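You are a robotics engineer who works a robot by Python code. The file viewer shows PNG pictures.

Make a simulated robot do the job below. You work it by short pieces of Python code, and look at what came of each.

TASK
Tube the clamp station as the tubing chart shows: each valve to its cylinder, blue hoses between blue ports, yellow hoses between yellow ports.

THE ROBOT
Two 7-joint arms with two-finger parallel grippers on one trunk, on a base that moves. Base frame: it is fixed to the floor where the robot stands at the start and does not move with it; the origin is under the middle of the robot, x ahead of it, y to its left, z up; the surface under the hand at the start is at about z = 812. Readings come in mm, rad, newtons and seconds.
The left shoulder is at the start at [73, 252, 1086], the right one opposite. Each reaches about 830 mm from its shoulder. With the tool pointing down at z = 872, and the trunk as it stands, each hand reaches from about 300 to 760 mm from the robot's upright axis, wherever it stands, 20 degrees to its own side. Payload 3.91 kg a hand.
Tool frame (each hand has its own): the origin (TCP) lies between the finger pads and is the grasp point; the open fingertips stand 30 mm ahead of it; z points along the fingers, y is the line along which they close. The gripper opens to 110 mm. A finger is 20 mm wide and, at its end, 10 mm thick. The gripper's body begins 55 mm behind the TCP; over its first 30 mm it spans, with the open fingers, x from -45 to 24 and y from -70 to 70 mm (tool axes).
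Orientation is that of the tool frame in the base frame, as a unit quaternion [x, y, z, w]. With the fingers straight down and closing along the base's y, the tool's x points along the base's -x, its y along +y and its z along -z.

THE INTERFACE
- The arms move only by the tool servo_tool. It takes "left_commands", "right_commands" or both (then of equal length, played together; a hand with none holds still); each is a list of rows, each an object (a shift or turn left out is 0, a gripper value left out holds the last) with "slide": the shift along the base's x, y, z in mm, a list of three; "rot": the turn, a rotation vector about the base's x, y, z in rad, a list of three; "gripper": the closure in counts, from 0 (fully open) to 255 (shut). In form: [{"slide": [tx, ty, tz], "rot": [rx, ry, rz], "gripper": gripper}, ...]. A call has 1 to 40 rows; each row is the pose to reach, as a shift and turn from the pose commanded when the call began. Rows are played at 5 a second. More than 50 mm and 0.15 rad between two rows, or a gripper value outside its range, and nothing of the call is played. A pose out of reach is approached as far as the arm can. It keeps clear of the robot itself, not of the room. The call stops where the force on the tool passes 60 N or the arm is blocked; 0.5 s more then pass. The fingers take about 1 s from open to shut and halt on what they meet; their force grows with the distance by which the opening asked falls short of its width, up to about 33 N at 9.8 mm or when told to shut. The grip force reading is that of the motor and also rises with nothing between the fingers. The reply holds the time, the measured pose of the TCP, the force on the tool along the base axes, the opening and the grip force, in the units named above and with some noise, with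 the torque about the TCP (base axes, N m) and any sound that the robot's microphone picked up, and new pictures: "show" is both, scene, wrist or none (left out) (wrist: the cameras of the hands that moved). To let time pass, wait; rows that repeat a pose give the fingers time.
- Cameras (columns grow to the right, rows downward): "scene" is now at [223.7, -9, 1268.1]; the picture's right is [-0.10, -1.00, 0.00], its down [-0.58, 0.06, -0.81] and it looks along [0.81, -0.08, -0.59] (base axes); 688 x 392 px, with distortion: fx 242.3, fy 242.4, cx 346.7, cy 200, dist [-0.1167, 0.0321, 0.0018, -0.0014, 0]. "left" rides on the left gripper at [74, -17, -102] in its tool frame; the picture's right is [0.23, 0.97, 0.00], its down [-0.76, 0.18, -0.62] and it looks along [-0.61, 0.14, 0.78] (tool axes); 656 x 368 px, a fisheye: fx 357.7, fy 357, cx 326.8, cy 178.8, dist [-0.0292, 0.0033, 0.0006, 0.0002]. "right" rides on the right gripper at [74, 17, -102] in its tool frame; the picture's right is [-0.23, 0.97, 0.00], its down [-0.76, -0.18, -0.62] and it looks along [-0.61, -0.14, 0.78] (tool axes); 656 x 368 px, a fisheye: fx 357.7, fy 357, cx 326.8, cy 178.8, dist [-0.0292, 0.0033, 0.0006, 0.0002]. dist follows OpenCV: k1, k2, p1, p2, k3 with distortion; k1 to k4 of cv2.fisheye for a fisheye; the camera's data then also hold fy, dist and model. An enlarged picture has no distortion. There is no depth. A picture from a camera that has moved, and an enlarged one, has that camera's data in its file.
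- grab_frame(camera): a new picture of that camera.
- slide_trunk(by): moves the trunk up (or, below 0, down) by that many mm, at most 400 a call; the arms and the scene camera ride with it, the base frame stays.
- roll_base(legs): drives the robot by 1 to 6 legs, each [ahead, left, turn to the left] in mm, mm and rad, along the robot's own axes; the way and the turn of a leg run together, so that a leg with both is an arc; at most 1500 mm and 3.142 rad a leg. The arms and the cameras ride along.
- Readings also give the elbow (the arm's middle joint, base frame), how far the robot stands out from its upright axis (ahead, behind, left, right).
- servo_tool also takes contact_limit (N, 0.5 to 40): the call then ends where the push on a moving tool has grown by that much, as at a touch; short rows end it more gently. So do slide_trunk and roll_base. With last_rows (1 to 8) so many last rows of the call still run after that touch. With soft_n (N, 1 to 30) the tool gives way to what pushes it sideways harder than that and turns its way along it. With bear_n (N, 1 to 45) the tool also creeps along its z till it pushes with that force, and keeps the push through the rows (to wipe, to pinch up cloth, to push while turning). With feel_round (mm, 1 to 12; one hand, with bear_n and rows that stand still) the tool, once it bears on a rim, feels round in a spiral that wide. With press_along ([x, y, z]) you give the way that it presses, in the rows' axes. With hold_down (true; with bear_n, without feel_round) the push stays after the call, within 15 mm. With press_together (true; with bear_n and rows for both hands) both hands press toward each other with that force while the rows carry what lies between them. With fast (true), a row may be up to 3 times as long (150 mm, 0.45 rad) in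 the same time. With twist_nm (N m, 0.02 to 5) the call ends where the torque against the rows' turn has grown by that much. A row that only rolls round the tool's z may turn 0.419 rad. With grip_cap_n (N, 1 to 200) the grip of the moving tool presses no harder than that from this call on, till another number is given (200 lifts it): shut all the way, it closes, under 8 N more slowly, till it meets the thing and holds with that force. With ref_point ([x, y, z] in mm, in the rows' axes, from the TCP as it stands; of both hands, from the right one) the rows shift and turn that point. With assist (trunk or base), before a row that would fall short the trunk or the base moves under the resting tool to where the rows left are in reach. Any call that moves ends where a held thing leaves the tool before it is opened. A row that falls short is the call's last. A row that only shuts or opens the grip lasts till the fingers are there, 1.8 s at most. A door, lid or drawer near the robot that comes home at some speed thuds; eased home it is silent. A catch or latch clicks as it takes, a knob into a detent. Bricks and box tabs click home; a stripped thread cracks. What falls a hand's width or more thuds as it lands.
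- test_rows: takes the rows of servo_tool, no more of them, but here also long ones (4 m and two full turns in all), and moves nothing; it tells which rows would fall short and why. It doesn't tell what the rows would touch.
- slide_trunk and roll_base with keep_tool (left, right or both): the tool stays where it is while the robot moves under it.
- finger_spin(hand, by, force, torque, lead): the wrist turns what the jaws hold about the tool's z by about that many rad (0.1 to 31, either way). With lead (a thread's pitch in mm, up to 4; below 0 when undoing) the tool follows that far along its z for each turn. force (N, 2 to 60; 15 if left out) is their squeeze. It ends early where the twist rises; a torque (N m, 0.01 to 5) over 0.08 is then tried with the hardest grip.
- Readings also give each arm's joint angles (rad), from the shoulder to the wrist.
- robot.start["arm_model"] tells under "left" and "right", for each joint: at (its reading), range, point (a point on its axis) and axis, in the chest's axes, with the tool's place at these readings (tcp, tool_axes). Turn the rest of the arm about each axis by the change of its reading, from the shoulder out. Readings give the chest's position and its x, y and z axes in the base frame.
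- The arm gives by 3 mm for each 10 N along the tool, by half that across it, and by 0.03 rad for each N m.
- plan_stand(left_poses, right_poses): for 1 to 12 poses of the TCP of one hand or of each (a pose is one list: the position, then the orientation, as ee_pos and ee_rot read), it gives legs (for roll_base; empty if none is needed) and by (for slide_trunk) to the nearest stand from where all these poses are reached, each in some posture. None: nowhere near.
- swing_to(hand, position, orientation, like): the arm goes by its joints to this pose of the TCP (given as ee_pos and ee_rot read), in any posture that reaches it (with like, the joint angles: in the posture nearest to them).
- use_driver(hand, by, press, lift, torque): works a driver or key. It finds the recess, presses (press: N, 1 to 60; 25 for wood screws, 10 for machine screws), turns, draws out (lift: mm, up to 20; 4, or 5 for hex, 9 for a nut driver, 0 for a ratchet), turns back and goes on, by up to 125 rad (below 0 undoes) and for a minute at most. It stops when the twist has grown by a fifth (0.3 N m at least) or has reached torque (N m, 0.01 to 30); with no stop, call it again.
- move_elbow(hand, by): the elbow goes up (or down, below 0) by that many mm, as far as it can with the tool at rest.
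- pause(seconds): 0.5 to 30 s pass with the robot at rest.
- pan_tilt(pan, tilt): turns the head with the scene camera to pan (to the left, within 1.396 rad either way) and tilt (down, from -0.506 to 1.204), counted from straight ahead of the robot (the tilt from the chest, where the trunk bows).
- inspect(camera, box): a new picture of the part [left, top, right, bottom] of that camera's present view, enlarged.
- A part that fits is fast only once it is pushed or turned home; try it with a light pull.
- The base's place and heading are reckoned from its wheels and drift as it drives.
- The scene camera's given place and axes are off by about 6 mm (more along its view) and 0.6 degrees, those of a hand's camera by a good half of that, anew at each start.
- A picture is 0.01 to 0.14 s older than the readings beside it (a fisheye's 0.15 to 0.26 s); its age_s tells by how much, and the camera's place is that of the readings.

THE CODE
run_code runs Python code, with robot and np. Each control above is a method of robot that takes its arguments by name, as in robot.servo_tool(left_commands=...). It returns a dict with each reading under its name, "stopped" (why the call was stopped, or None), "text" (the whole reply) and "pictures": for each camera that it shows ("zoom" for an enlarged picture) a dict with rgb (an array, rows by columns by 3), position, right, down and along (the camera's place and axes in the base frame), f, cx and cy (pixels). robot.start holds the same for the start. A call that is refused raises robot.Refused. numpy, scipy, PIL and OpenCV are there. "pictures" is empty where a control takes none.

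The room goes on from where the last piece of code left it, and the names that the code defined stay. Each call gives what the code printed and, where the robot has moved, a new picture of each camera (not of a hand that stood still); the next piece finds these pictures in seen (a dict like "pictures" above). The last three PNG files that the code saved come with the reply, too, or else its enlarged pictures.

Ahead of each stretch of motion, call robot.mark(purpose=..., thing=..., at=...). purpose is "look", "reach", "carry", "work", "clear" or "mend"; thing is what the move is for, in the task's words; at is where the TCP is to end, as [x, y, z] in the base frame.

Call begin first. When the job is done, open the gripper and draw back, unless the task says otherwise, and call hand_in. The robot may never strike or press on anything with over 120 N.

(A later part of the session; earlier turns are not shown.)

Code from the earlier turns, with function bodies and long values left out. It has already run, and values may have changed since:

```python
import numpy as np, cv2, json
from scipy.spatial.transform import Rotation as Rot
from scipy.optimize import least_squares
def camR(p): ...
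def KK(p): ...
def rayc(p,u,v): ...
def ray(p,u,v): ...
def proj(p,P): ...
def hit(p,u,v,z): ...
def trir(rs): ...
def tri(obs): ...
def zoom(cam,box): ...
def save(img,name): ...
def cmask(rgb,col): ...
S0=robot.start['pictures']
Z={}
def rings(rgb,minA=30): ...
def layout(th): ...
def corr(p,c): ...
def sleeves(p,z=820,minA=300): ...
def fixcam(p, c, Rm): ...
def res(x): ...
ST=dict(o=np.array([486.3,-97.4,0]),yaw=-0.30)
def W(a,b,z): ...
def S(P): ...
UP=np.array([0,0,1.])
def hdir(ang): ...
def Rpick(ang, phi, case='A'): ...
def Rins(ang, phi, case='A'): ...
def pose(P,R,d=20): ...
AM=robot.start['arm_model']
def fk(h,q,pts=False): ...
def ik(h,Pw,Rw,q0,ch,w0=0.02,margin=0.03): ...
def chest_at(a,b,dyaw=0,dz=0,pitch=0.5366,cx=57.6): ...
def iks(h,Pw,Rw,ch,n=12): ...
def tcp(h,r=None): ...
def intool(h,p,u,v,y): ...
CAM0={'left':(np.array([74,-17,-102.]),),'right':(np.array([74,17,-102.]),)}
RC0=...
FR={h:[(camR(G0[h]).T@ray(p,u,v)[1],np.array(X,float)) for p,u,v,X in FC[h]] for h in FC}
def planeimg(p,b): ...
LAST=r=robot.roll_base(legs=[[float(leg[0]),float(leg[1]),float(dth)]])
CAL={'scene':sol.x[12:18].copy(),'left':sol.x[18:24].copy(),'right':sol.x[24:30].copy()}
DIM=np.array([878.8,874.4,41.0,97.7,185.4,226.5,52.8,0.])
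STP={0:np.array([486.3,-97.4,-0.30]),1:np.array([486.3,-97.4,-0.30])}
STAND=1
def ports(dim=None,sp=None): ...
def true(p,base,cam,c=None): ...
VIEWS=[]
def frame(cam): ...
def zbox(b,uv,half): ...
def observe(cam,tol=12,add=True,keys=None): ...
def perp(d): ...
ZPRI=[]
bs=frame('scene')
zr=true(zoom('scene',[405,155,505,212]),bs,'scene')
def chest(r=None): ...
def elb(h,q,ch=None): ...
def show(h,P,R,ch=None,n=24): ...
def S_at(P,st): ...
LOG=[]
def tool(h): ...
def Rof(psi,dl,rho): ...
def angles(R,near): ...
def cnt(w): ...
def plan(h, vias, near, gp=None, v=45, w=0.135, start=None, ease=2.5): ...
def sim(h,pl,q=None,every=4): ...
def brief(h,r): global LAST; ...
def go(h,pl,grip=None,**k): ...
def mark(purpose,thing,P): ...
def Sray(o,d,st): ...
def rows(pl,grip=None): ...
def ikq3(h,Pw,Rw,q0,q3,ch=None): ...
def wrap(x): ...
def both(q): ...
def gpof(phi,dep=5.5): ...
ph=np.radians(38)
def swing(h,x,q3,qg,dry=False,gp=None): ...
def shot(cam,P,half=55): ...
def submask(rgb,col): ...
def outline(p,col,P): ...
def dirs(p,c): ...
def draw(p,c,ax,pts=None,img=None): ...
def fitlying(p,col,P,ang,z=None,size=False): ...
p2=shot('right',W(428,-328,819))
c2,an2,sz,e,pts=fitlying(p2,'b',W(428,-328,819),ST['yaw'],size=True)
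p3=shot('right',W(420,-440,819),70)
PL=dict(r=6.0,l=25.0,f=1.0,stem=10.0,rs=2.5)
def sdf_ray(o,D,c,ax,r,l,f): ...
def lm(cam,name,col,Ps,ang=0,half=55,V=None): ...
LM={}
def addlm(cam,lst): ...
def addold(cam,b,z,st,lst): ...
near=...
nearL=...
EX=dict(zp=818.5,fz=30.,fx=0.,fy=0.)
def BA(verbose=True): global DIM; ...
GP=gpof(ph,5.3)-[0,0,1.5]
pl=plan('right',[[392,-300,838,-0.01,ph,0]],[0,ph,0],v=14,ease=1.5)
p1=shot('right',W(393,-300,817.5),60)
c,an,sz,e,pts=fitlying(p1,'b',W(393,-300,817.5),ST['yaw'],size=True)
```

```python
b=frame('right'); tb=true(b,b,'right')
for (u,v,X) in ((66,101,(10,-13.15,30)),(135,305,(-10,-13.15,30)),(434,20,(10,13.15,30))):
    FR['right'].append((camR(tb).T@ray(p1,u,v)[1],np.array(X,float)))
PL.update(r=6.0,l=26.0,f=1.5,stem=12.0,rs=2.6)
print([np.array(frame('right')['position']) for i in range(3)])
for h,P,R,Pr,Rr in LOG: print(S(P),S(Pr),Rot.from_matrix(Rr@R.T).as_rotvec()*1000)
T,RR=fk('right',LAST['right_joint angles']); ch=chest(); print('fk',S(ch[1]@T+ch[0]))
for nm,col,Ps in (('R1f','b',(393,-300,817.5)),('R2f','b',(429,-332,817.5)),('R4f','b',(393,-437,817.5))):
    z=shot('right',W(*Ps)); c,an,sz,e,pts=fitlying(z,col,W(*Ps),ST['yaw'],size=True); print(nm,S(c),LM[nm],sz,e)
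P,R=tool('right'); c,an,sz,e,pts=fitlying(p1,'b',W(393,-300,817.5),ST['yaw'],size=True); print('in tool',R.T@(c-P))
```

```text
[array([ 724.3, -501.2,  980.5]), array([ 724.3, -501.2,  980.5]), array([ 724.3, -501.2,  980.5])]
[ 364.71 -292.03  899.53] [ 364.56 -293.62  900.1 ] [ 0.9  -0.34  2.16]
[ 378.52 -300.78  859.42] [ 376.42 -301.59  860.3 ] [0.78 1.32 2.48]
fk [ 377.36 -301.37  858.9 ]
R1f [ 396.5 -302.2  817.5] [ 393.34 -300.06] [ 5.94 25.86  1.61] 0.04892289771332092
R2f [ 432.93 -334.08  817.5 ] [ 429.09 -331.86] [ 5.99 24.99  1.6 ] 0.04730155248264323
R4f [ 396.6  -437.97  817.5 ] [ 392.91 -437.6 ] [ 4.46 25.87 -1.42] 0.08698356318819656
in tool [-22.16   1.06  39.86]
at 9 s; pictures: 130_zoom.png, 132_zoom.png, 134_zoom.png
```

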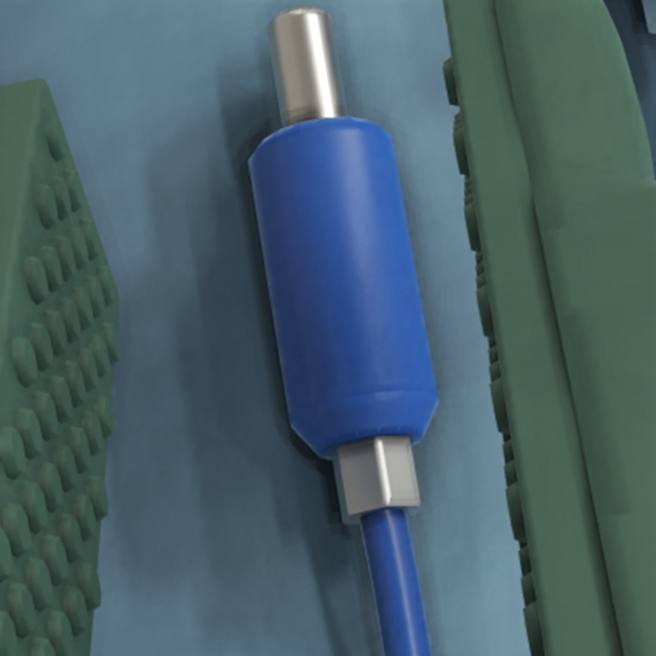

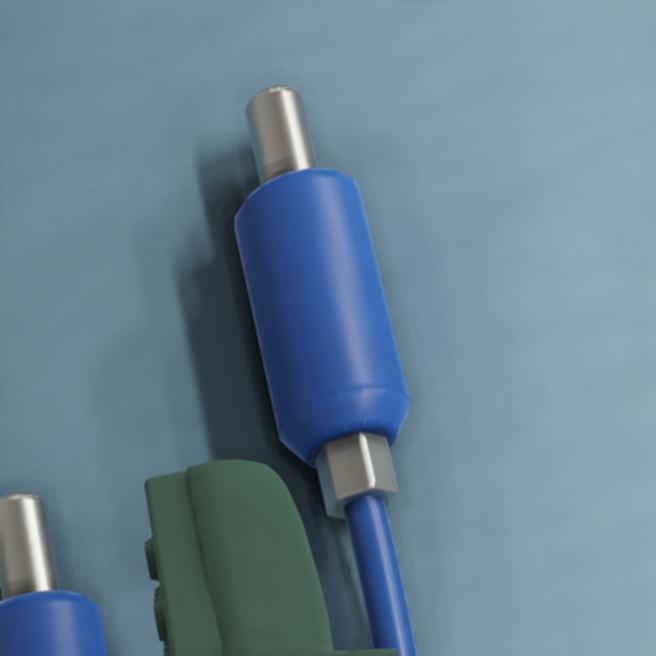

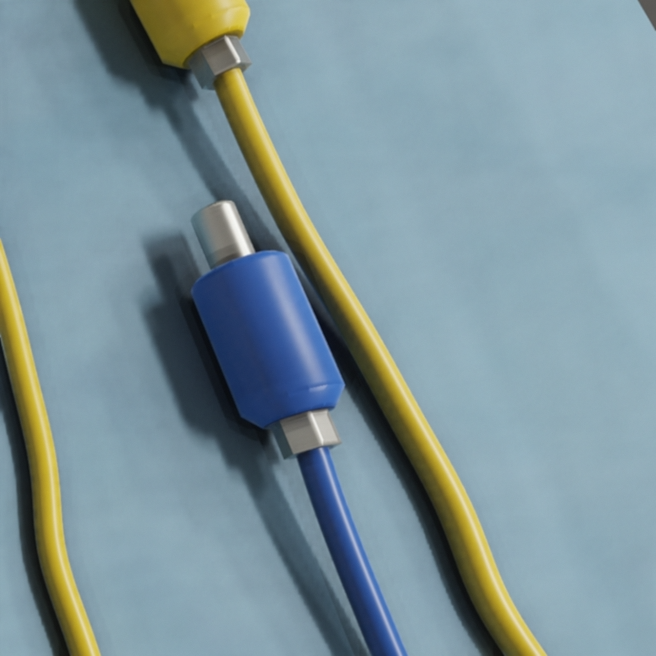

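```python
def BA(verbose=True):
    global DIM
    from scipy.sparse import lil_matrix
    cams=['scene','left','right']; st=sorted(STP); ln=list(LM); n0=26+3*len(st); n1=n0+4+2*len(ln)
    x0=np.r_[DIM,np.concatenate([CAL[c] for c in cams]),np.concatenate([STP[s] for s in st]),list(EX.values()),np.concatenate([LM[k] for k in ln]),np.concatenate([V.get('e',np.zeros(6)) for V in VIEWS])]
    pre=[(V,np.array([perp(d) for k,d in V['obs']]),np.array([2.5 if isinstance(k,str) else 1. for k,d in V['obs']])) for V in VIEWS]
    FE={h:(np.array([perp(d) for d,X in FR[h]]),np.array([X for d,X in FR[h]])) for h in FR}
    def f(x,split=False):
        zp,fz,fx,fy=x[n0:n0+4]; Ls={}; r=[]; ev=x[n1:].reshape(-1,6); Rv=Rot.from_rotvec(ev[:,3:]).as_matrix()
        for i,s in enumerate(st):
            sp=x[26+3*i:29+3*i]; Ls[s]=ports(x[:8],sp); c_,s2=np.cos(sp[2]),np.sin(sp[2])
            for j,k in enumerate(ln):
                a,b=x[n0+4+2*j:n0+6+2*j]; Ls[s][k]=np.array([sp[0]+a*c_-b*s2,sp[1]+a*s2+b*c_,zp])
        Rm={c:Rot.from_rotvec(x[11+6*i:14+6*i]).as_matrix() for i,c in enumerate(cams)}
        for j,(V,E,wt) in enumerate(pre):
            c=x[8+6*cams.index(V['cam']):][:6]; o=V['pos']+V['R']@(c[:3]+ev[j,:3]); R=V['R']@Rm[V['cam']]@Rv[j]
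            v=(np.array([Ls[V['stand']][k] for k,d in V['obs']])-o)@R; n=np.linalg.norm(v,axis=1)
            e=np.einsum('nij,nj->ni',E,v)
            r.append(e if split else np.r_[(e/(np.hypot(0.06,n*0.0002)*wt)[:,None]).ravel(),ev[j]/(np.array([1,1,1,.002,.002,.002])*(0.5 if V['cam']=='scene' else 1))])
        for h in ('left','right'):
            c=x[8+6*cams.index(h):][:6]; o=CAM0[h][0]+RC0[h]@c[:3]; R=RC0[h]@Rm[h]; E,X=FE[h]
            e=np.einsum('nij,nj->ni',E,(np.c_[X[:,0]+fx,X[:,1]+np.sign(X[:,1])*fy,np.full(len(X),fz)]-o)@R)
            r.append(e if split else e.ravel()/0.25)
        if split: return r
        for i,sc in enumerate((1,.55,.55)):
            c=x[8+6*i:14+6*i]; r+=[c[:3]/(np.array([3.5,3.5,6])*sc),c[3:]/(0.006*sc)]
        r.append([x[7]/0.3,(zp-818.)/2,(fz-30)/2.5,fx/0.5,fy/1.0])
        for i,v,s in ZPRI: r.append([((zp if i=='zp' else x[i])-v)/s])
        return np.concatenate(r)
    lens=[2*len(V['obs'])+6 for V in VIEWS]; off=np.r_[0,np.cumsum(lens)]
    def jac(x):
        f0=f(x); J=np.zeros((len(f0),len(x)))
        for i in range(n1):
            y=x.copy(); y[i]+=1e-6; J[:,i]=(f(y)-f0)/1e-6
        for i in range(6):
            y=x.copy(); y[n1+i::6]+=1e-6; d=(f(y)-f0)/1e-6
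            for j in range(len(VIEWS)): J[off[j]:off[j+1],n1+6*j+i]=d[off[j]:off[j+1]]
        return J
    s_=least_squares(f,x0,jac=jac,x_scale='jac',loss='soft_l1',f_scale=2,max_nfev=15); x=s_.x
    DIM=x[:8].copy()
    for i,c in enumerate(cams): CAL[c]=x[8+6*i:14+6*i].copy()
    for i,s in enumerate(st): STP[s]=x[26+3*i:29+3*i].copy()
    for i,k in enumerate(EX): EX[k]=float(x[n0+i])
    for j,k in enumerate(ln): LM[k]=x[n0+4+2*j:n0+6+2*j].copy()
    for j,V in enumerate(VIEWS): V['e']=x[n1+6*j:n1+6*j+6].copy()
    ST['o']=np.r_[STP[STAND][:2],0]; ST['yaw']=STP[STAND][2]
    if verbose:
        sd=np.sqrt(np.diag(np.linalg.inv(s_.jac.T@s_.jac)))
        print('dim',DIM,'sd',sd[:3]); print('stand',STP[STAND][:2],round(STP[STAND][2],4),sd[n0-3:n0],{k:round(v,2) for k,v in EX.items()},'cost',round(s_.cost,1))
        for c in cams: print(c,CAL[c]*[1,1,1,1e3,1e3,1e3])
        es=f(x,True); print([(V['cam'][0],len(e),round(float(np.sqrt((e**2).mean())),2),round(float(np.linalg.norm(V['e'][:3])),1)) for (V,_,_),e in zip(pre,es)][-16:],'fingers',[round(float(np.sqrt((e**2).mean())),2) for e in es[-2:]])
VIEWS[:]=[V for V in VIEWS if not (V['cam']=='scene' and V['obs'][0][0]=='R1f')]
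BA()
def lying(h,col,Ps,ang,z=None,show=True):
    z=EX['zp'] if z is None else z; P=W(Ps[0],Ps[1],z); p=shot(h,P,58)
    c,an,sz,e,pts=fitlying(p,col,P,ST['yaw']+ang,size=True); c,an,_,e2,pts=fitlying(p,col,c,an)
    print('plug',S(c),'ang',round(wrap(an-ST['yaw']),3),'size',sz,'err',round(e,3),round(e2,3))
    if show: save(draw(p,c,hdir(an),pts),'plug.png')
    return S(c),wrap(an-ST['yaw'])
c,an=lying('right','b',(396,-302),0)
P,R=tool('right'); g=P+R@GP; d=W(*c)-g; print('delta',S(ST['o']+d))
zs=[-6,-12,-15]+list(np.arange(-16.5,d[2]-4,-0.8))
rs=[{'slide':[float(d[0]*min(1,z/-12)),float(d[1]*min(1,z/-12)),float(z)]} for z in zs]
r=go('right',rs,contact_limit=3)
```

```text
dim [875.25 871.3   41.51  98.83 187.69 229.13  53.37   0.04] sd [1.93 1.91 0.15]
stand [489.43 -97.53] -0.2983 [0.95 0.59 0.  ] {'zp': 817.83, 'fz': 27.13, 'fx': -0.67, 'fy': 1.19} cost 37.5
scene [  0.89  -1.05 -10.33  -5.89  -5.52  -1.27]
left [ 1.98 -0.44 -2.2  -0.42 -6.83  3.55]
right [-1.05 -2.19 -0.56  2.17 -5.53  6.58]
[('s', 19, 0.03, 0.1), ('l', 4, 0.03, 0.3), ('r', 19, 0.04, 0.8), ('s', 20, 0.03, 0.1), ('l', 14, 0.04, 0.4), ('r', 7, 0.1, 1.7), ('s', 20, 0.03, 0.1), ('r', 4, 0.0, 0.2), ('s', 4, 0.14, 0.2), ('r', 4, 0.08, 0.6), ('s', 4, 0.19, 0.3), ('l', 4, 0.08, 0.3), ('l', 4, 0.08, 1.1)] fingers [0.21, 0.17]
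plug [ 396.42 -302.53  817.83] ang -0.008 size [ 5.95 25.73  1.52] err 0.042 0.072
delta [  2.8   -1.44 -21.53]
t=12.6 stop=None gp=[ 395.84 -301.43  813.47] F=[0.2, 0.3, 0.3] M=[-0.03, 0.01, -0.04] w=26.3 ff=0.1 q=[2.201, 0.677, -2.143, 1.459, -2.541, 0.635, 1.531] elbow=[   7. -459. 1091.] chestz=1094.8 bias=[-0.05  1.94 -1.14] ["right joints allow a turn about the tool's z of: [2.618, -4.887]"]
at 13 s; pictures: scene, right, plug.png
```

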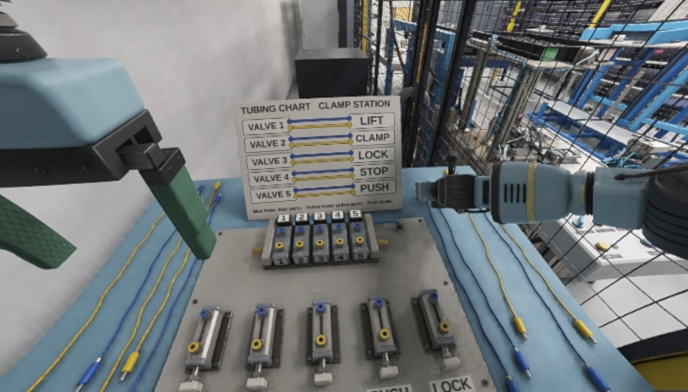

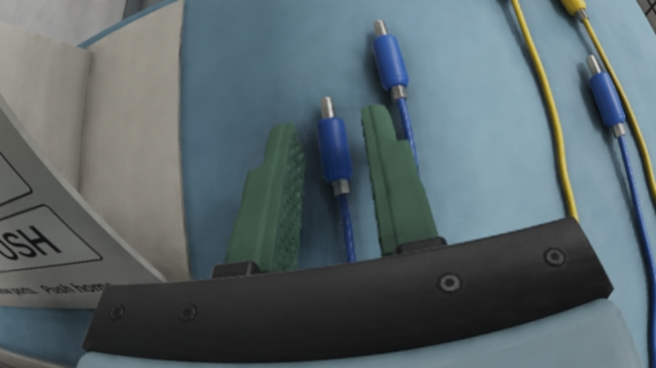

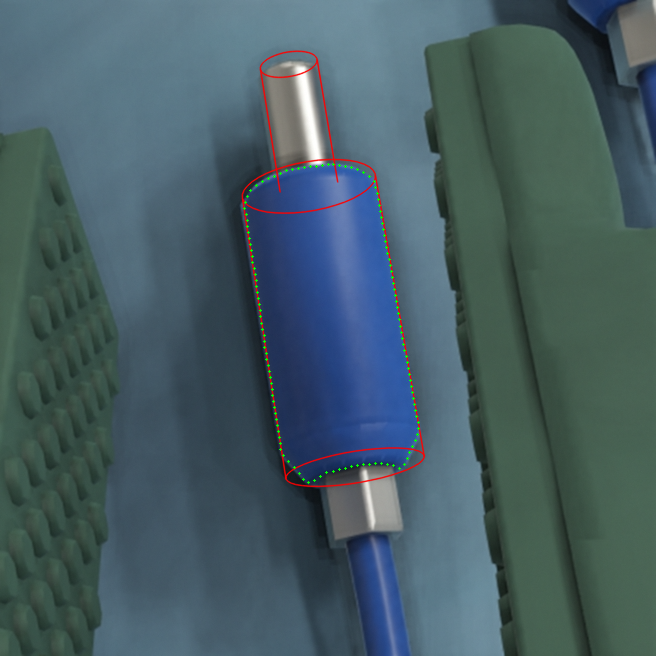

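```python
c,an=lying('right','b',(396,-302),0)
P,R=tool('right'); print('in tool',R.T@(W(*c)-P),'cam z',frame('right')['position'][2],'reading z',LAST['right_ee_pos'])
save(shot('right',W(396,-302,815),70)['rgb'],'raw.png')
bs2=frame('scene'); save(zoom('scene',[390,160,505,225])['rgb'],'sc.png')
```

```text
plug [ 394.18 -301.7   817.83] ang -0.009 size [ 5.8  25.11  1.46] err 0.047 0.222
in tool [-4.21  0.31 20.21] cam z 954.6 reading z [763.4, -498.9, 834.2]
at 13 s; pictures: plug.png, raw.png, sc.png
```

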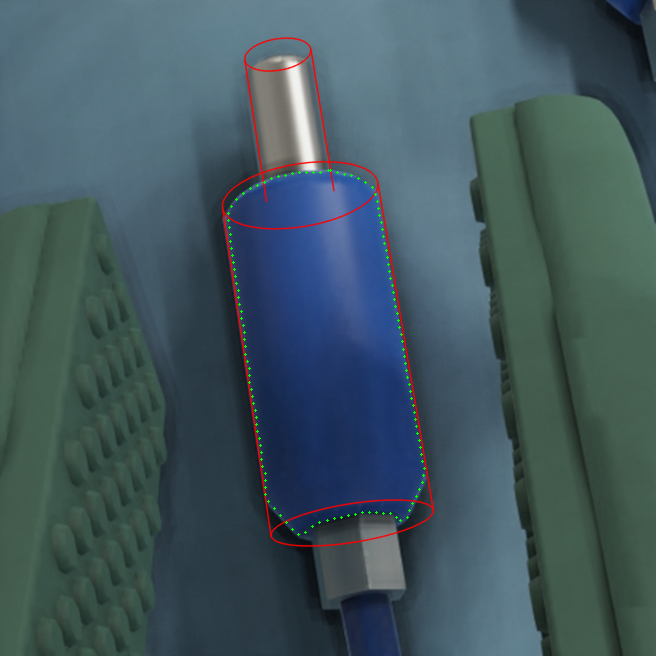

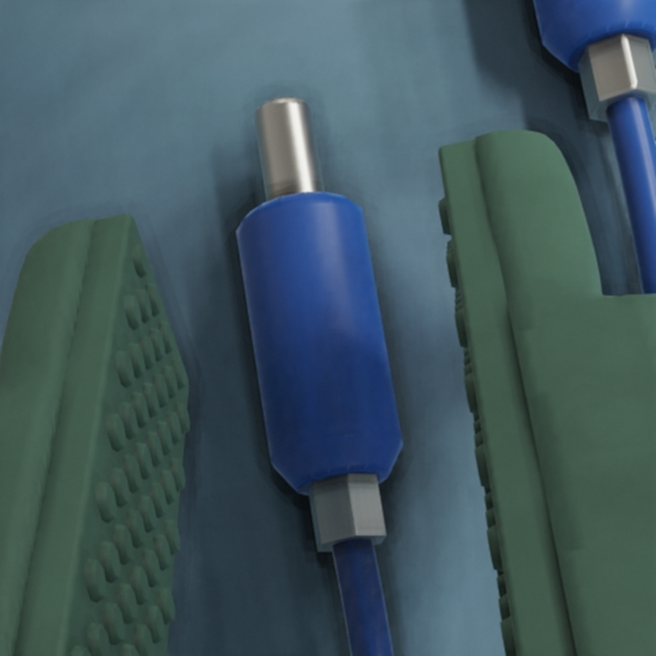

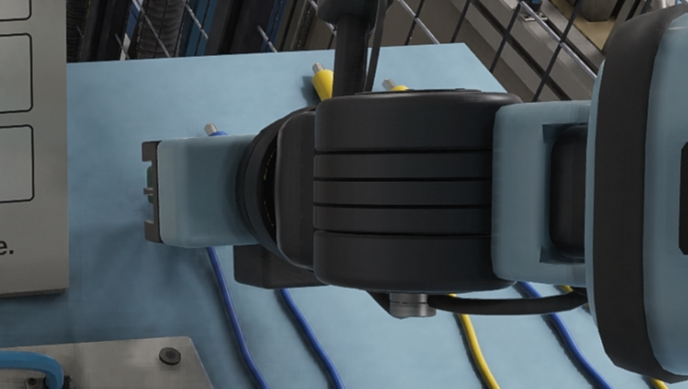

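```python
v3=shot('right',W(396,-302,815),58)
rs=[{'slide':[0,0,float(z)]} for z in np.arange(-0.7,-10,-0.7)]
r=go('right',rs,contact_limit=2.5)
c,an=lying('right','b',(396,-302),0)
P,R=tool('right'); print('in tool',R.T@(W(*c)-P),'cam z',frame('right')['position'][2],'reading z',LAST['right_ee_pos'])
```

```text
t=16.2 stop=stopped in row 14 (right hand): the force on the tool changed by as much as was asked; the commanded pose now lies on the row's line, as far along as the tool got gp=[ 394.21 -301.65  806.39] F=[-1.3, 0.8, -0.2] M=[0.03, 0.0, 0.0] w=26.3 ff=0.0 q=[2.183, 0.674, -2.136, 1.449, -2.543, 0.632, 1.527] elbow=[   9. -459. 1092.] chestz=1094.8 bias=[-0.77  2.18  0.28] ["right joints allow a turn about the tool's z of: [2.618, -4.887]", "stopped in row 14 (right hand): the force on the tool changed by as much as was asked; the commanded pose now lies on the row's line, as far along as the tool got"]
plug [ 393.25 -301.9   817.83] ang -0.005 size [ 5.88 25.36  1.66] err 0.058 0.135
in tool [ 1.76  0.33 16.37] cam z 947.9 reading z [762.5, -499.1, 825.8]
at 16 s; pictures: scene, right, plug.png
```

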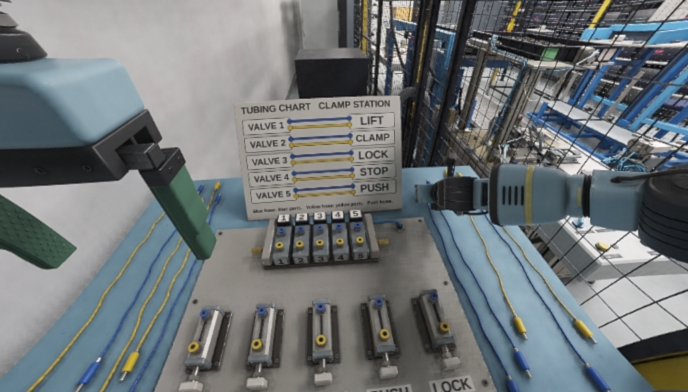

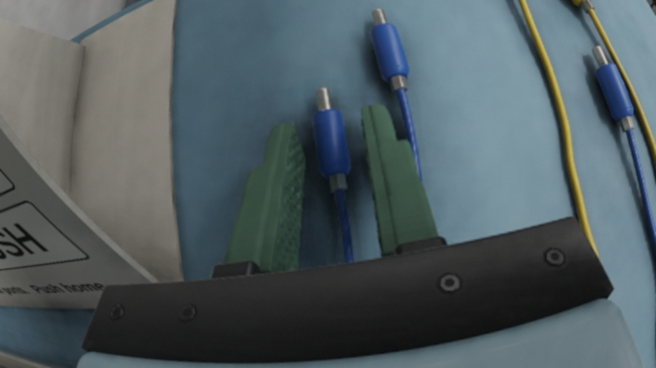

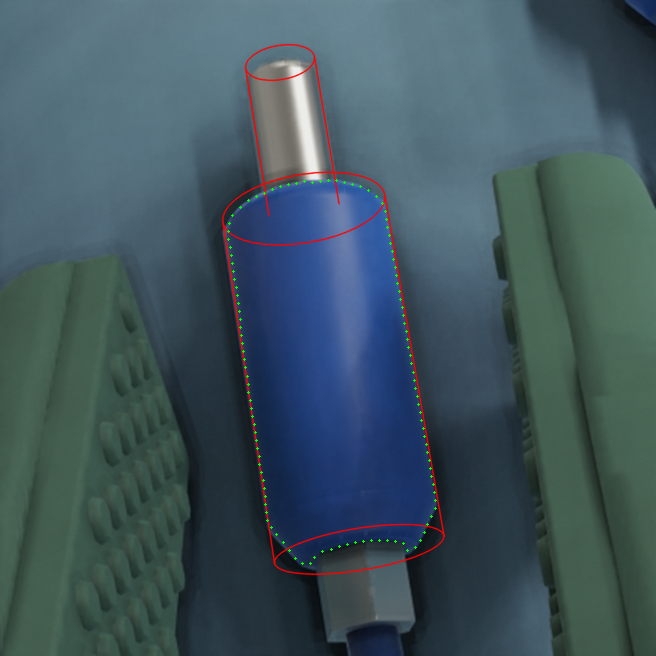

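```python
import inspect as _i
src=None
ZPRI[:]=[('zp',818.,2j)] if False else []
# cancel the old prior on the plug height by a much tighter new one
for zz in (818,812,807.5,803):
    ZPRI[:]=[('zp',zz,0.05)]; EX['zp']=zz; BA(); print('   prior part',round(float(4*(np.sqrt(1+((zz-818)/2)**2/4)-1)),1))
```

```text
dim [874.57 870.65  41.55  98.88 187.88 229.39  53.41   0.03] sd [1.86 1.84 0.15]
stand [489.02 -97.05] -0.2941 [0.91 0.59 0.  ] {'zp': 818.0, 'fz': 27.35, 'fx': -0.3, 'fy': 1.23} cost 26.0
scene [  1.43  -0.29 -10.49  -5.5   -8.91  -3.73]
left [ 1.56 -0.9  -2.5  -0.86 -3.41  0.88]
right [-1.4  -2.76 -0.73  1.16 -3.35  3.18]
[('s', 19, 0.03, 0.2), ('l', 4, 0.03, 0.2), ('r', 19, 0.04, 1.5), ('s', 20, 0.03, 0.1), ('l', 14, 0.03, 1.2), ('r', 7, 0.02, 1.5), ('s', 20, 0.03, 0.1), ('r', 4, 0.0, 0.0), ('s', 4, 0.14, 0.2), ('r', 4, 0.08, 0.9), ('s', 4, 0.18, 0.2), ('l', 4, 0.09, 0.5), ('l', 4, 0.08, 0.8)] fingers [0.17, 0.11]
   prior part 0.0
dim [874.32 870.39  41.55  98.89 187.89 229.4   53.42   0.03] sd [1.89 1.87 0.15]
stand [488.92 -97.05] -0.2939 [0.93 0.59 0.  ] {'zp': 812.0, 'fz': 27.46, 'fx': -0.42, 'fy': 1.2} cost 30.5
scene [  1.44  -0.07 -10.39  -5.71  -8.88  -3.82]
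left [ 1.52 -0.93 -2.24 -1.07 -3.26  1.01]
right [-1.39 -2.77 -0.45  1.07 -3.25  3.09]
[('s', 19, 0.03, 0.2), ('l', 4, 0.03, 0.2), ('r', 19, 0.03, 1.5), ('s', 20, 0.03, 0.1), ('l', 14, 0.03, 1.4), ('r', 7, 0.02, 1.6), ('s', 20, 0.03, 0.1), ('r', 4, 0.0, 0.1), ('s', 4, 0.11, 0.1), ('r', 4, 0.07, 0.4), ('s', 4, 0.2, 0.1), ('l', 4, 0.07, 0.6), ('l', 4, 0.11, 1.6)] fingers [0.17, 0.11]
   prior part 3.2
dim [872.71 868.81  41.58  98.98 188.05 229.58  53.46   0.03] sd [1.91 1.89 0.15]
stand [488.7  -96.98] -0.2938 [0.94 0.59 0.  ] {'zp': 807.5, 'fz': 28.54, 'fx': -0.41, 'fy': 1.18} cost 37.1
scene [ 1.48  1.03 -9.77 -5.89 -8.94 -3.85]
left [ 1.47 -1.61 -1.34 -1.07 -2.96  1.09]
right [-1.42 -3.46  0.48  1.07 -3.05  2.99]
[('s', 19, 0.03, 0.2), ('l', 4, 0.03, 0.3), ('r', 19, 0.04, 1.5), ('s', 20, 0.03, 0.1), ('l', 14, 0.03, 1.7), ('r', 7, 0.02, 1.6), ('s', 20, 0.03, 0.1), ('r', 4, 0.0, 0.0), ('s', 4, 0.13, 0.1), ('r', 4, 0.08, 0.6), ('s', 4, 0.22, 0.2), ('l', 4, 0.06, 0.8), ('l', 4, 0.12, 1.9)] fingers [0.17, 0.11]
   prior part 7.2
dim [871.15 867.26  41.62  99.07 188.22 229.79  53.51   0.03] sd [1.95 1.94 0.15]
stand [488.58 -96.92] -0.2937 [0.95 0.6  0.  ] {'zp': 803.01, 'fz': 29.56, 'fx': -0.41, 'fy': 1.15} cost 45.9
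scene [ 1.49  2.07 -9.16 -6.   -8.96 -3.89]
left [ 1.45 -2.26 -0.47 -1.08 -2.77  1.17]
right [-1.44 -4.12  1.37  1.03 -2.93  2.91]
[('s', 19, 0.03, 0.2), ('l', 4, 0.03, 0.4), ('r', 19, 0.04, 1.6), ('s', 20, 0.03, 0.1), ('l', 14, 0.03, 2.0), ('r', 7, 0.02, 1.6), ('s', 20, 0.03, 0.1), ('r', 4, 0.0, 0.0), ('s', 4, 0.16, 0.2), ('r', 4, 0.1, 1.0), ('s', 4, 0.24, 0.3), ('l', 4, 0.05, 1.1), ('l', 4, 0.13, 2.3)] fingers [0.18, 0.11]
   prior part 11.5
at 16 s; pictures: none, as the robot has not moved
```

```python
ZPRI[:]=[('zp',808.5,0.8)]; EX['zp']=808.5; BA(False)
c,an=lying('right','b',(396,-302),0,z=807.8,show=False)
P,R=tool('right'); print('in tool',R.T@(W(*c)-P)); C_touch=W(*c)
r=go('right',[{'slide':[0,0,0.4],'gripper':255}]*4)
P,R=tool('right'); hp=shot('right',P+R@[-4,0,25],58); save(hp['rgb'],'held.png')
```

```text
plug [ 398.73 -303.08  807.8 ] ang -0.008 size [ 6.25 26.96  1.79] err 0.058 0.229
in tool [-2.5  -0.74 27.17]
t=17.3 stop=None gp=[ 393.81 -303.76  806.39] F=[0.6, -0.2, 0.1] M=[0.0, -0.01, 0.0] w=11.6 ff=33.3 q=[2.183, 0.674, -2.136, 1.449, -2.543, 0.632, 1.527] elbow=[   7. -459. 1092.] chestz=1094.8 bias=[-0.76  2.18  0.29] ["right joints allow a turn about the tool's z of: [2.618, -4.887]"]
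at 17 s; pictures: scene, right, held.png
```

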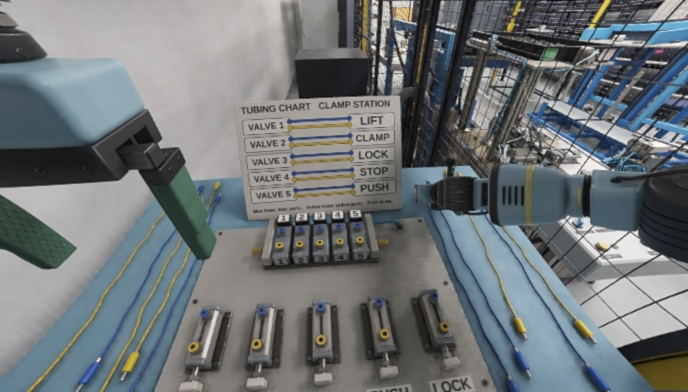

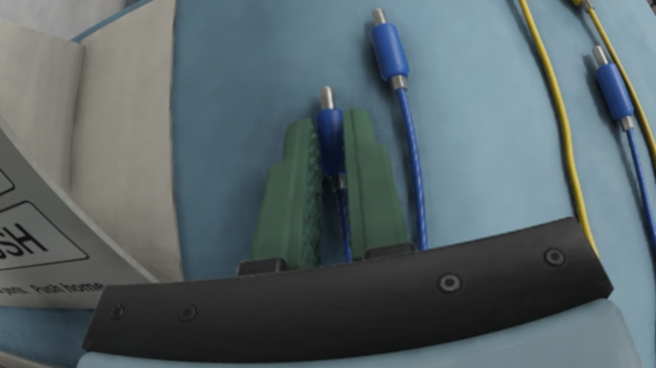

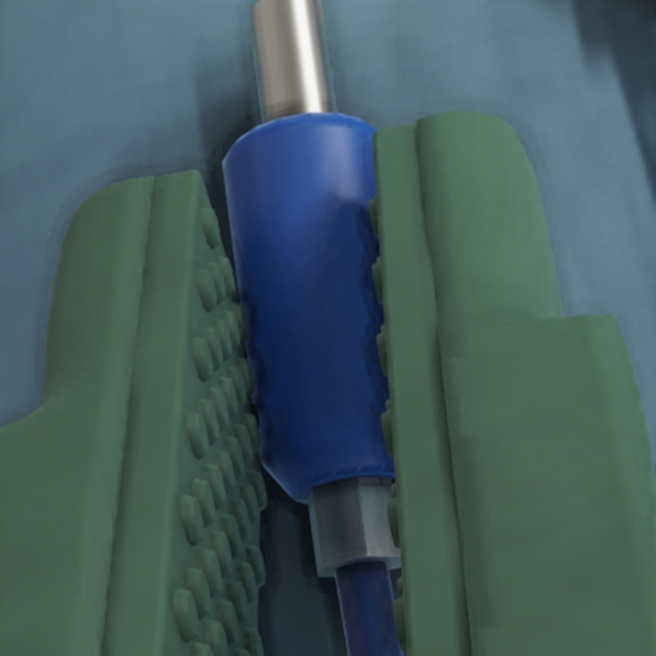

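```python
PC=np.array([-3.0,0,26.5])
def elbound(h,P,R):
    ch=chest(); sh=S(ch[1]@np.array(AM[h]['point'][1])+ch[0]); wr=S(P-R[:,2]*190); d=wr-sh; L=np.linalg.norm(d); u=d/L
    x=(L*L+334**2-309**2)/(2*L); rad=np.sqrt(max(334**2-x*x,0))+8
    return sh[1]+u[1]*x+(1 if h=='left' else -1)*rad*np.sqrt(1-u[1]**2)
def check(h,pl,every=4,q=None):
    q=np.array(LAST[h+'_joint angles']) if q is None else q; ch=chest()
    for i,(P,R) in enumerate(pl[1]):
        q,e,er=ik(h,P,R,q,ch,w0=0.05)
        if i%every==0 or i==len(pl[1])-1: print(i,S(P+R@PC).round(),q,round(e,1),'el',elb(h,q).round(),'bound',round(elbound(h,P,R)))
    print(len(pl[1]),robot.test_rows(**{h+'_commands':rows(pl)})['text'])
def port(k): return S(ports()[k])
T5=port(('V',4,'b')); print(T5)
di=np.pi/2-ph
pl=plan('right',[[396,-302,830,0,ph,0],[355,-280,895,-0.3,ph+0.06,-0.8],[280,-190,945,-0.3,ph+0.16,-2.1],[T5[0],T5[1]-2,T5[2]+48,0,di,-np.pi]],[0,ph,0],gp=PC)
check('right',pl)
```

```text
[229.8  -83.21 871.17]
0 [ 397. -303.  817.] [ 2.2   0.68 -2.14  1.47 -2.53  0.64  1.52] 0.0 el [   6. -462. 1094.] bound -487
4 [ 369. -288.  882.] [ 2.44  0.6  -2.26  1.63 -2.32  0.92  1.2 ] 0.0 el [  10. -439. 1162.] bound -479
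8 [ 340. -268.  909.] [ 2.6   0.51 -2.36  1.72 -2.16  0.97  0.74] 0.0 el [   7. -416. 1207.] bound -473
12 [ 309. -232.  934.] [ 2.73  0.42 -2.41  1.82 -2.02  0.97  0.28] 0.0 el [  -2. -388. 1248.] bound -461
16 [ 280. -189.  945.] [ 2.81  0.3  -2.42  1.87 -1.89  0.97 -0.18] 0.0 el [  -7. -352. 1276.] bound -438
20 [ 256. -147.  940.] [ 2.85  0.22 -2.42  1.92 -1.84  0.92 -0.62] 0.0 el [ -10. -325. 1289.] bound -419
24 [ 237. -105.  928.] [ 2.86  0.15 -2.42  1.95 -1.85  0.82 -1.03] 0.0 el [ -11. -302. 1294.] bound -405
27 [230. -85. 919.] [ 2.86  0.11 -2.42  1.95 -1.86  0.77 -1.22] 0.0 el [  -9. -290. 1294.] bound -397
28 every row is in reach
at 17 s; pictures: scene
```

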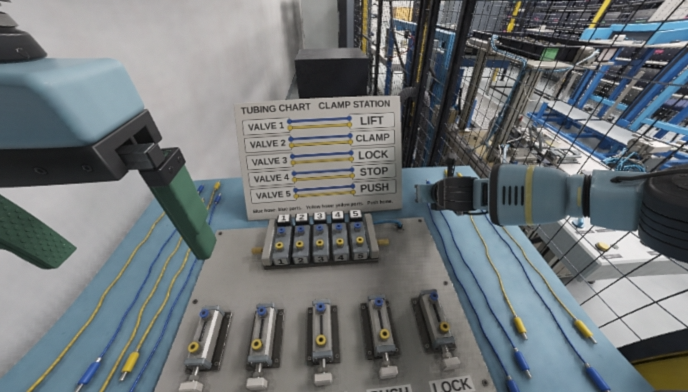

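```python
mark('carry','blue hose to valve 5',W(*T5)+[0,0,14]-Rof(0,di,-np.pi)@PC)
r=go('right',pl)
P,R=tool('right'); hp=shot('right',W(T5[0],T5[1],T5[2]+25),80); save(hp['rgb'],'held.png')
save(zoom('scene',[290,150,520,290])['rgb'],'sc.png')
save(frame('left')['rgb'],'l.png')
```

```text
t=23.3 stop=None gp=[230.6  -85.15 922.35] F=[-0.5, -0.4, -0.5] M=[0.01, 0.02, -0.05] w=11.6 ff=33.1 q=[2.578, 0.342, -2.091, 1.958, -2.002, 1.119, -1.372] elbow=[  28. -359. 1218.] chestz=1094.8 bias=[-0.92 -2.12 -0.55] ["right joints allow a turn about the tool's z of: [5.236, -1.745]"]
at 23 s; pictures: scene, right, held.png, sc.png, l.png
```

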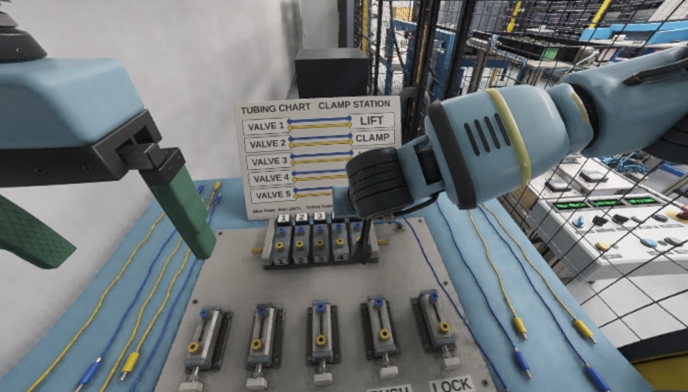

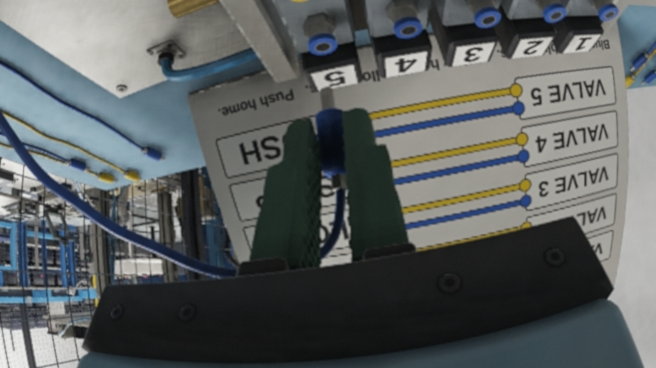

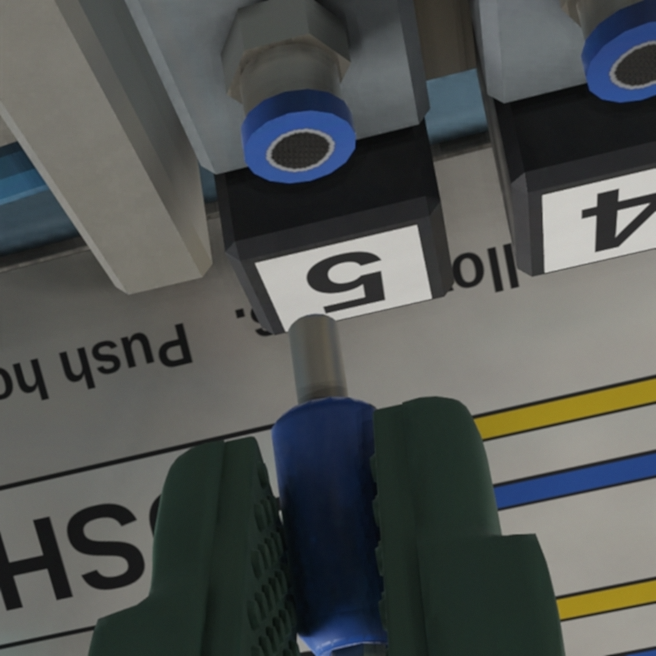

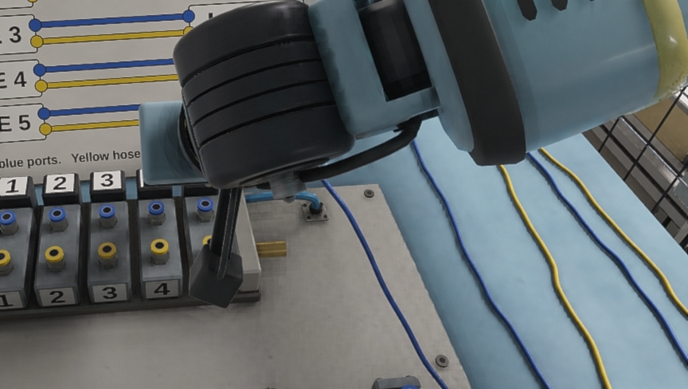

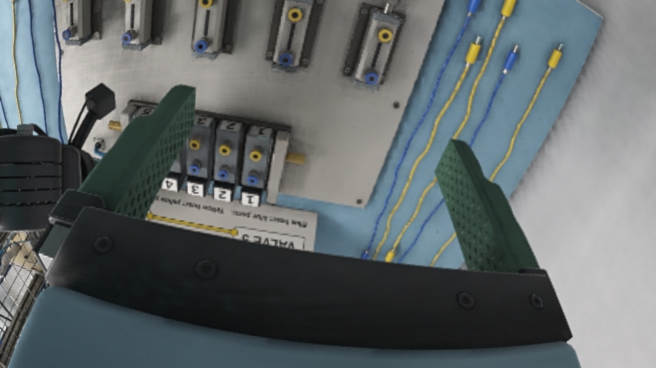

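```python
V=observe('right',tol=10); print([k for k,d in V['obs']]); observe('scene'); BA()
def truev(p,b,cam,V):
    c=CAL[cam]+V['e']; return true(p,b,cam,c)
def toolcam(h):
    c=CAL[h]; return CAM0[h][0]+RC0[h]@c[:3],RC0[h]@Rot.from_rotvec(c[3:]).as_matrix()
def toolpic(h,z,b):
    # the zoom picture z expressed in the tool frame
    o,R=toolcam(h); q=dict(z); q['position']=o; q['right'],q['down'],q['along']=(R@camR(b).T@camR(z)).T; return q
def toolshot(h,X,half=56):
    b=frame(h); tb=toolpic(h,b,b); return toolpic(h,zoom(h,zbox(b,proj(tb,X),half)),b)
PL.update(r=6.25,l=27.0,f=1.7,stem=12.0,rs=2.7)
sx=np.array([np.sin(ph),0,np.cos(ph)])
tp=toolshot('right',PC+sx*6); im=draw(tp,PC,sx); save(im,'held.png'); save(tp['rgb'],'heldraw.png')
def pnp(h,V):
    # station -> tool, from this view's ports
    L=ports(); c0=CAL[h]; X=np.array([L[k] for k,d in V['obs']]); E=np.array([perp(d) for k,d in V['obs']])
    def f(e):
        o=V['pos']+V['R']@(c0[:3]+e[:3]); R=V['R']@Rot.from_rotvec(c0[3:]).as_matrix()@Rot.from_rotvec(e[3:]).as_matrix(); v=(X-o)@R
        return np.r_[(np.einsum('nij,nj->ni',E,v)/np.hypot(0.06,np.linalg.norm(v,axis=1)*0.0002)[:,None]).ravel(),e/[1.3,1.3,1.3,.002,.002,.002]]
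    s_=least_squares(f,np.zeros(6),x_scale=[1,1,1,.002,.002,.002],loss='soft_l1',f_scale=2); e=s_.x
    o=V['pos']+V['R']@(c0[:3]+e[:3]); R=V['R']@Rot.from_rotvec(c0[3:]).as_matrix()@Rot.from_rotvec(e[3:]).as_matrix()
    oc,Rc=toolcam(h); Rt=R@Rc.T; print('pnp n',len(X),'e',e*[1,1,1,1e3,1e3,1e3],'rms',np.sqrt(np.mean(s_.fun[:-6]**2)).round(2))
    return o-Rt@oc,Rt
Pt,Rt=pnp('right',V); T5=port(('V',4,'b')); print('tip',S(Pt+Rt@(PC+sx*25.5)),'port',T5,'axis',S(ST['o']+Rt@sx))
```

```text
[('V', 4, 'b'), ('V', 3, 'b'), ('V', 2, 'b'), ('V', 1, 'b')]
dim [871.12 867.26  41.62  99.07 188.24 229.82  53.51   0.03] sd [1.65 1.65 0.12]
stand [488.6 -96.9] -0.2938 [0.8  0.54 0.  ] {'zp': 808.44, 'fz': 29.49, 'fx': -0.36, 'fy': 1.17} cost 39.4
scene [ 1.49  2.01 -9.16 -5.9  -9.03 -3.86]
left [ 1.45 -2.25 -0.58 -1.07 -2.76  1.17]
right [-1.45 -4.09  1.22  1.08 -2.96  2.95]
[('s', 19, 0.03, 0.2), ('l', 4, 0.03, 0.4), ('r', 19, 0.04, 1.7), ('s', 20, 0.03, 0.0), ('l', 14, 0.03, 1.9), ('r', 7, 0.03, 1.4), ('s', 20, 0.03, 0.1), ('r', 4, 0.0, 0.6), ('s', 4, 0.12, 0.1), ('r', 4, 0.07, 0.5), ('s', 4, 0.21, 0.2), ('l', 4, 0.07, 0.7), ('l', 4, 0.11, 1.5), ('r', 4, 0.01, 2.0), ('s', 19, 0.03, 0.1)] fingers [0.17, 0.11]
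pnp n 4 e [-0.41  2.05 -0.13 -0.54 -0.17  0.36] rms 0.17
tip [229.44 -85.8  894.81] port [229.82 -83.21 871.12] axis [ 0.    0.01 -1.  ]
at 23 s; pictures: held.png, heldraw.png
```

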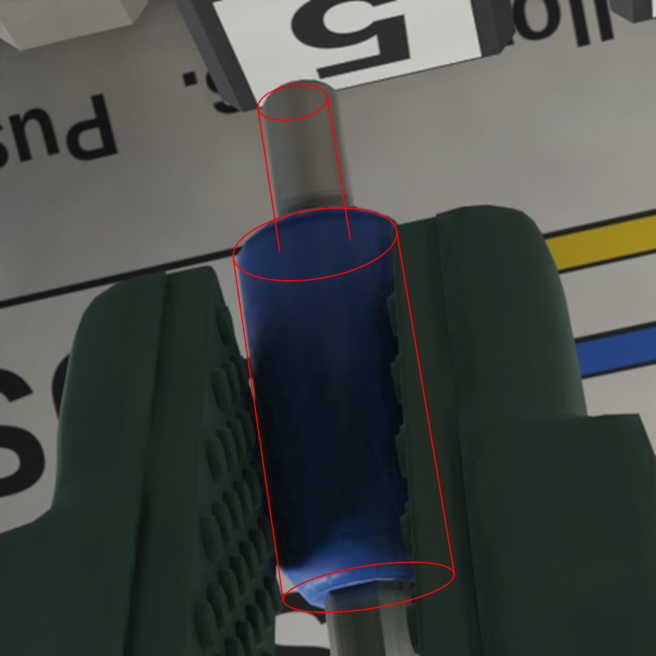

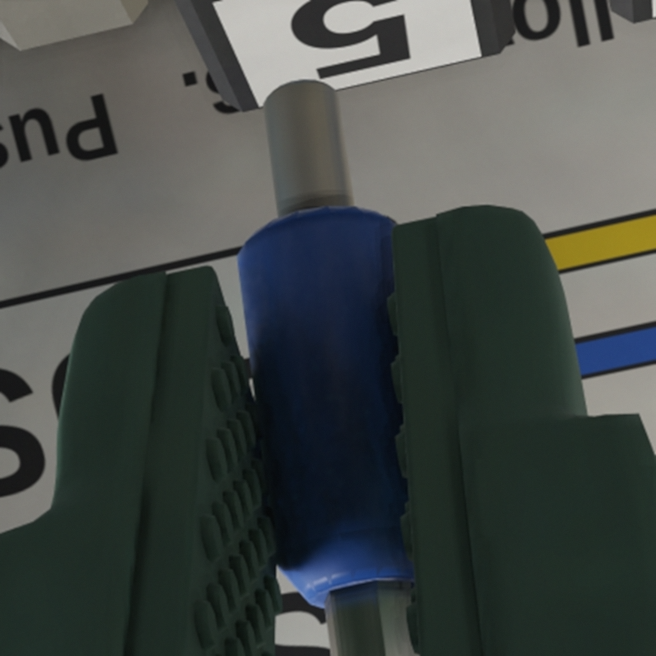

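```python
PC=np.array([-3.0,0.5,26.5])+sx*0.3; PL['rs']=2.8
def lin(d,step,rot=None,n=None):
    n=n or max(1,int(np.ceil(np.linalg.norm(d)/step))); 
    return [{'slide':[float(x) for x in np.array(d)*(i+1)/n],**({'rot':[float(x) for x in np.array(rot)*(i+1)/n]} if rot is not None else {})} for i in range(n)]
def aim(h,key,show=True):
    V=observe(h,tol=8); Pt,Rt=pnp(h,V); tip=Pt+Rt@(PC+sx*25.5); T=ports()[key]; ax=Rt@sx
    print('seen',[k for k,d in V['obs']]); print('tip-port',S(tip)-S(T),'axis',S(ST['o']+ax).round(3))
    if show:
        tp=toolshot(h,PC+sx*20,56); im=draw(tp,PC,sx); an=np.linspace(0,2*np.pi,40)
        for rr in (4.3,7.2): cv2.polylines(im,[np.round(proj(tp,(T+rr*np.c_[np.cos(an),np.sin(an),0*an]-Pt)@Rt)*8).astype(np.int32)],False,(0,255,0),1,cv2.LINE_AA,3)
        save(np.hstack([im,tp['rgb']]),'aim.png')
    return T-tip,np.cross(ax,-UP)
tip=Pt+Rt@(PC+sx*25.5); d=W(*T5)+[0,0,4]-tip
r=go('right',lin(d,6))
d,rv=aim('right',('V',4,'b'))
```

```text
t=24.5 stop=None gp=[230.67 -83.48 902.48] F=[0.4, -0.1, 0.8] M=[-0.01, 0.04, 0.0] w=11.6 ff=33.0 q=[2.538, 0.328, -2.107, 1.953, -2.051, 1.114, -1.337] elbow=[  36. -351. 1206.] chestz=1094.7 bias=[-0.84 -2.18  0.31] ["right joints allow a turn about the tool's z of: [5.236, -1.92]"]
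pnp n 5 e [ 0.68  3.08 -0.14 -0.17 -0.18 -0.54] rms 0.24
seen [('V', 4, 'y'), ('V', 4, 'b'), ('V', 3, 'b'), ('V', 2, 'y'), ('V', 2, 'b')]
tip-port [0.06 0.48 4.61] axis [ 0.    0.01 -1.  ]
at 25 s; pictures: scene, right, aim.png
```

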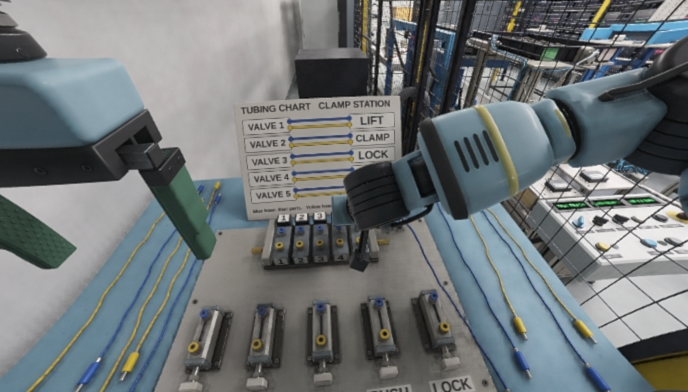

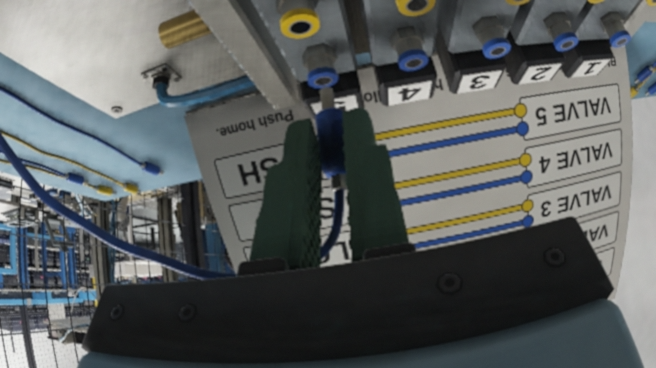

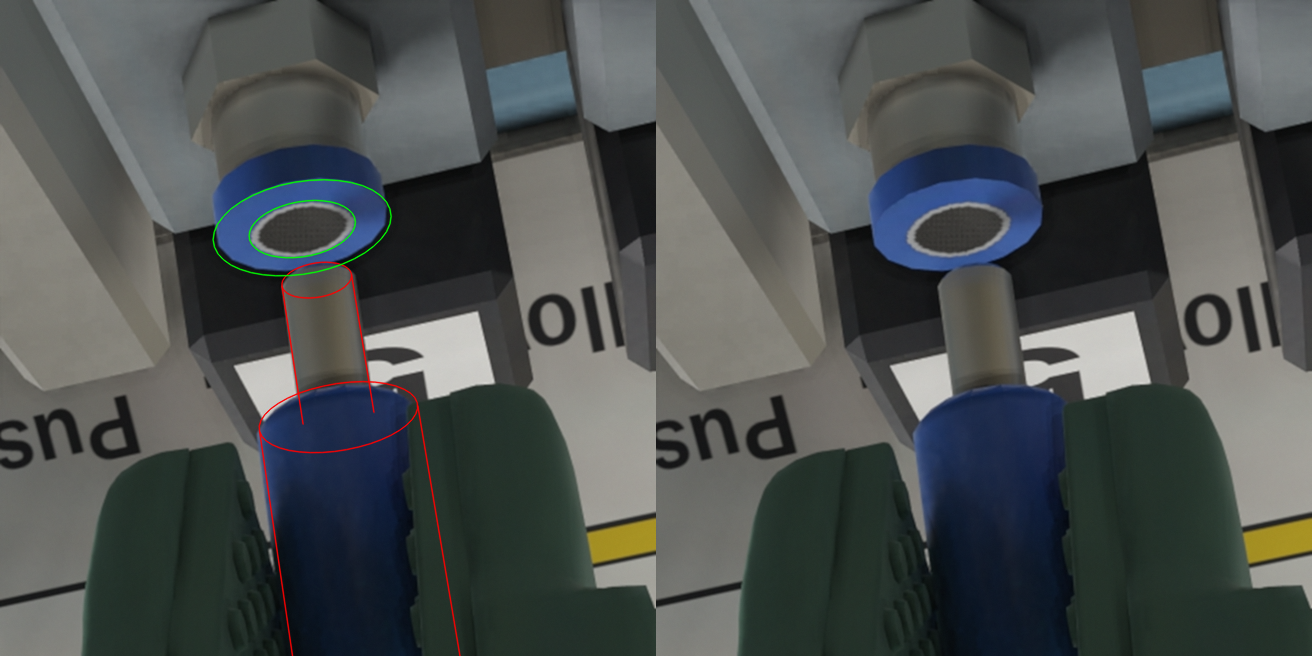

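```python
mark('work','push the blue plug home in valve 5',tcp('right')[0]+d-[0,0,12])
zs=[-2,-3.5]+list(np.arange(-4.6,-18,-1.0))
rs=[{'slide':[float(d[0]),float(d[1]),float(z)]} for z in zs]
r=go('right',rs,contact_limit=6)
d,rv=aim('right',('V',4,'b'))
```

```text
t=27.7 stop=stopped in row 13 (right hand): the force on the tool changed by as much as was asked; the commanded pose now lies on the row's line, as far along as the tool got gp=[232.63 -84.44 891.95] F=[0.2, 0.1, 0.6] M=[0.04, -0.04, -0.01] w=11.6 ff=32.7 q=[2.513, 0.325, -2.115, 1.95, -2.082, 1.112, -1.318] elbow=[  34. -353. 1196.] chestz=1094.7 bias=[ 0.9  -0.36 -0.21] ["right joints allow a turn about the tool's z of: [5.236, -1.92]", "stopped in row 13 (right hand): the force on the tool changed by as much as was asked; the commanded pose now lies on the row's line, as far along as the tool got"]
pnp n 5 e [ 0.5   2.17 -1.14 -0.05  0.65  0.58] rms 0.17
seen [('V', 4, 'y'), ('V', 3, 'y'), ('V', 3, 'b'), ('V', 2, 'y'), ('V', 2, 'b')]
tip-port [ 0.89 -0.15 -6.57] axis [ 0.    0.01 -1.  ]
at 28 s; pictures: scene, right, aim.png
```

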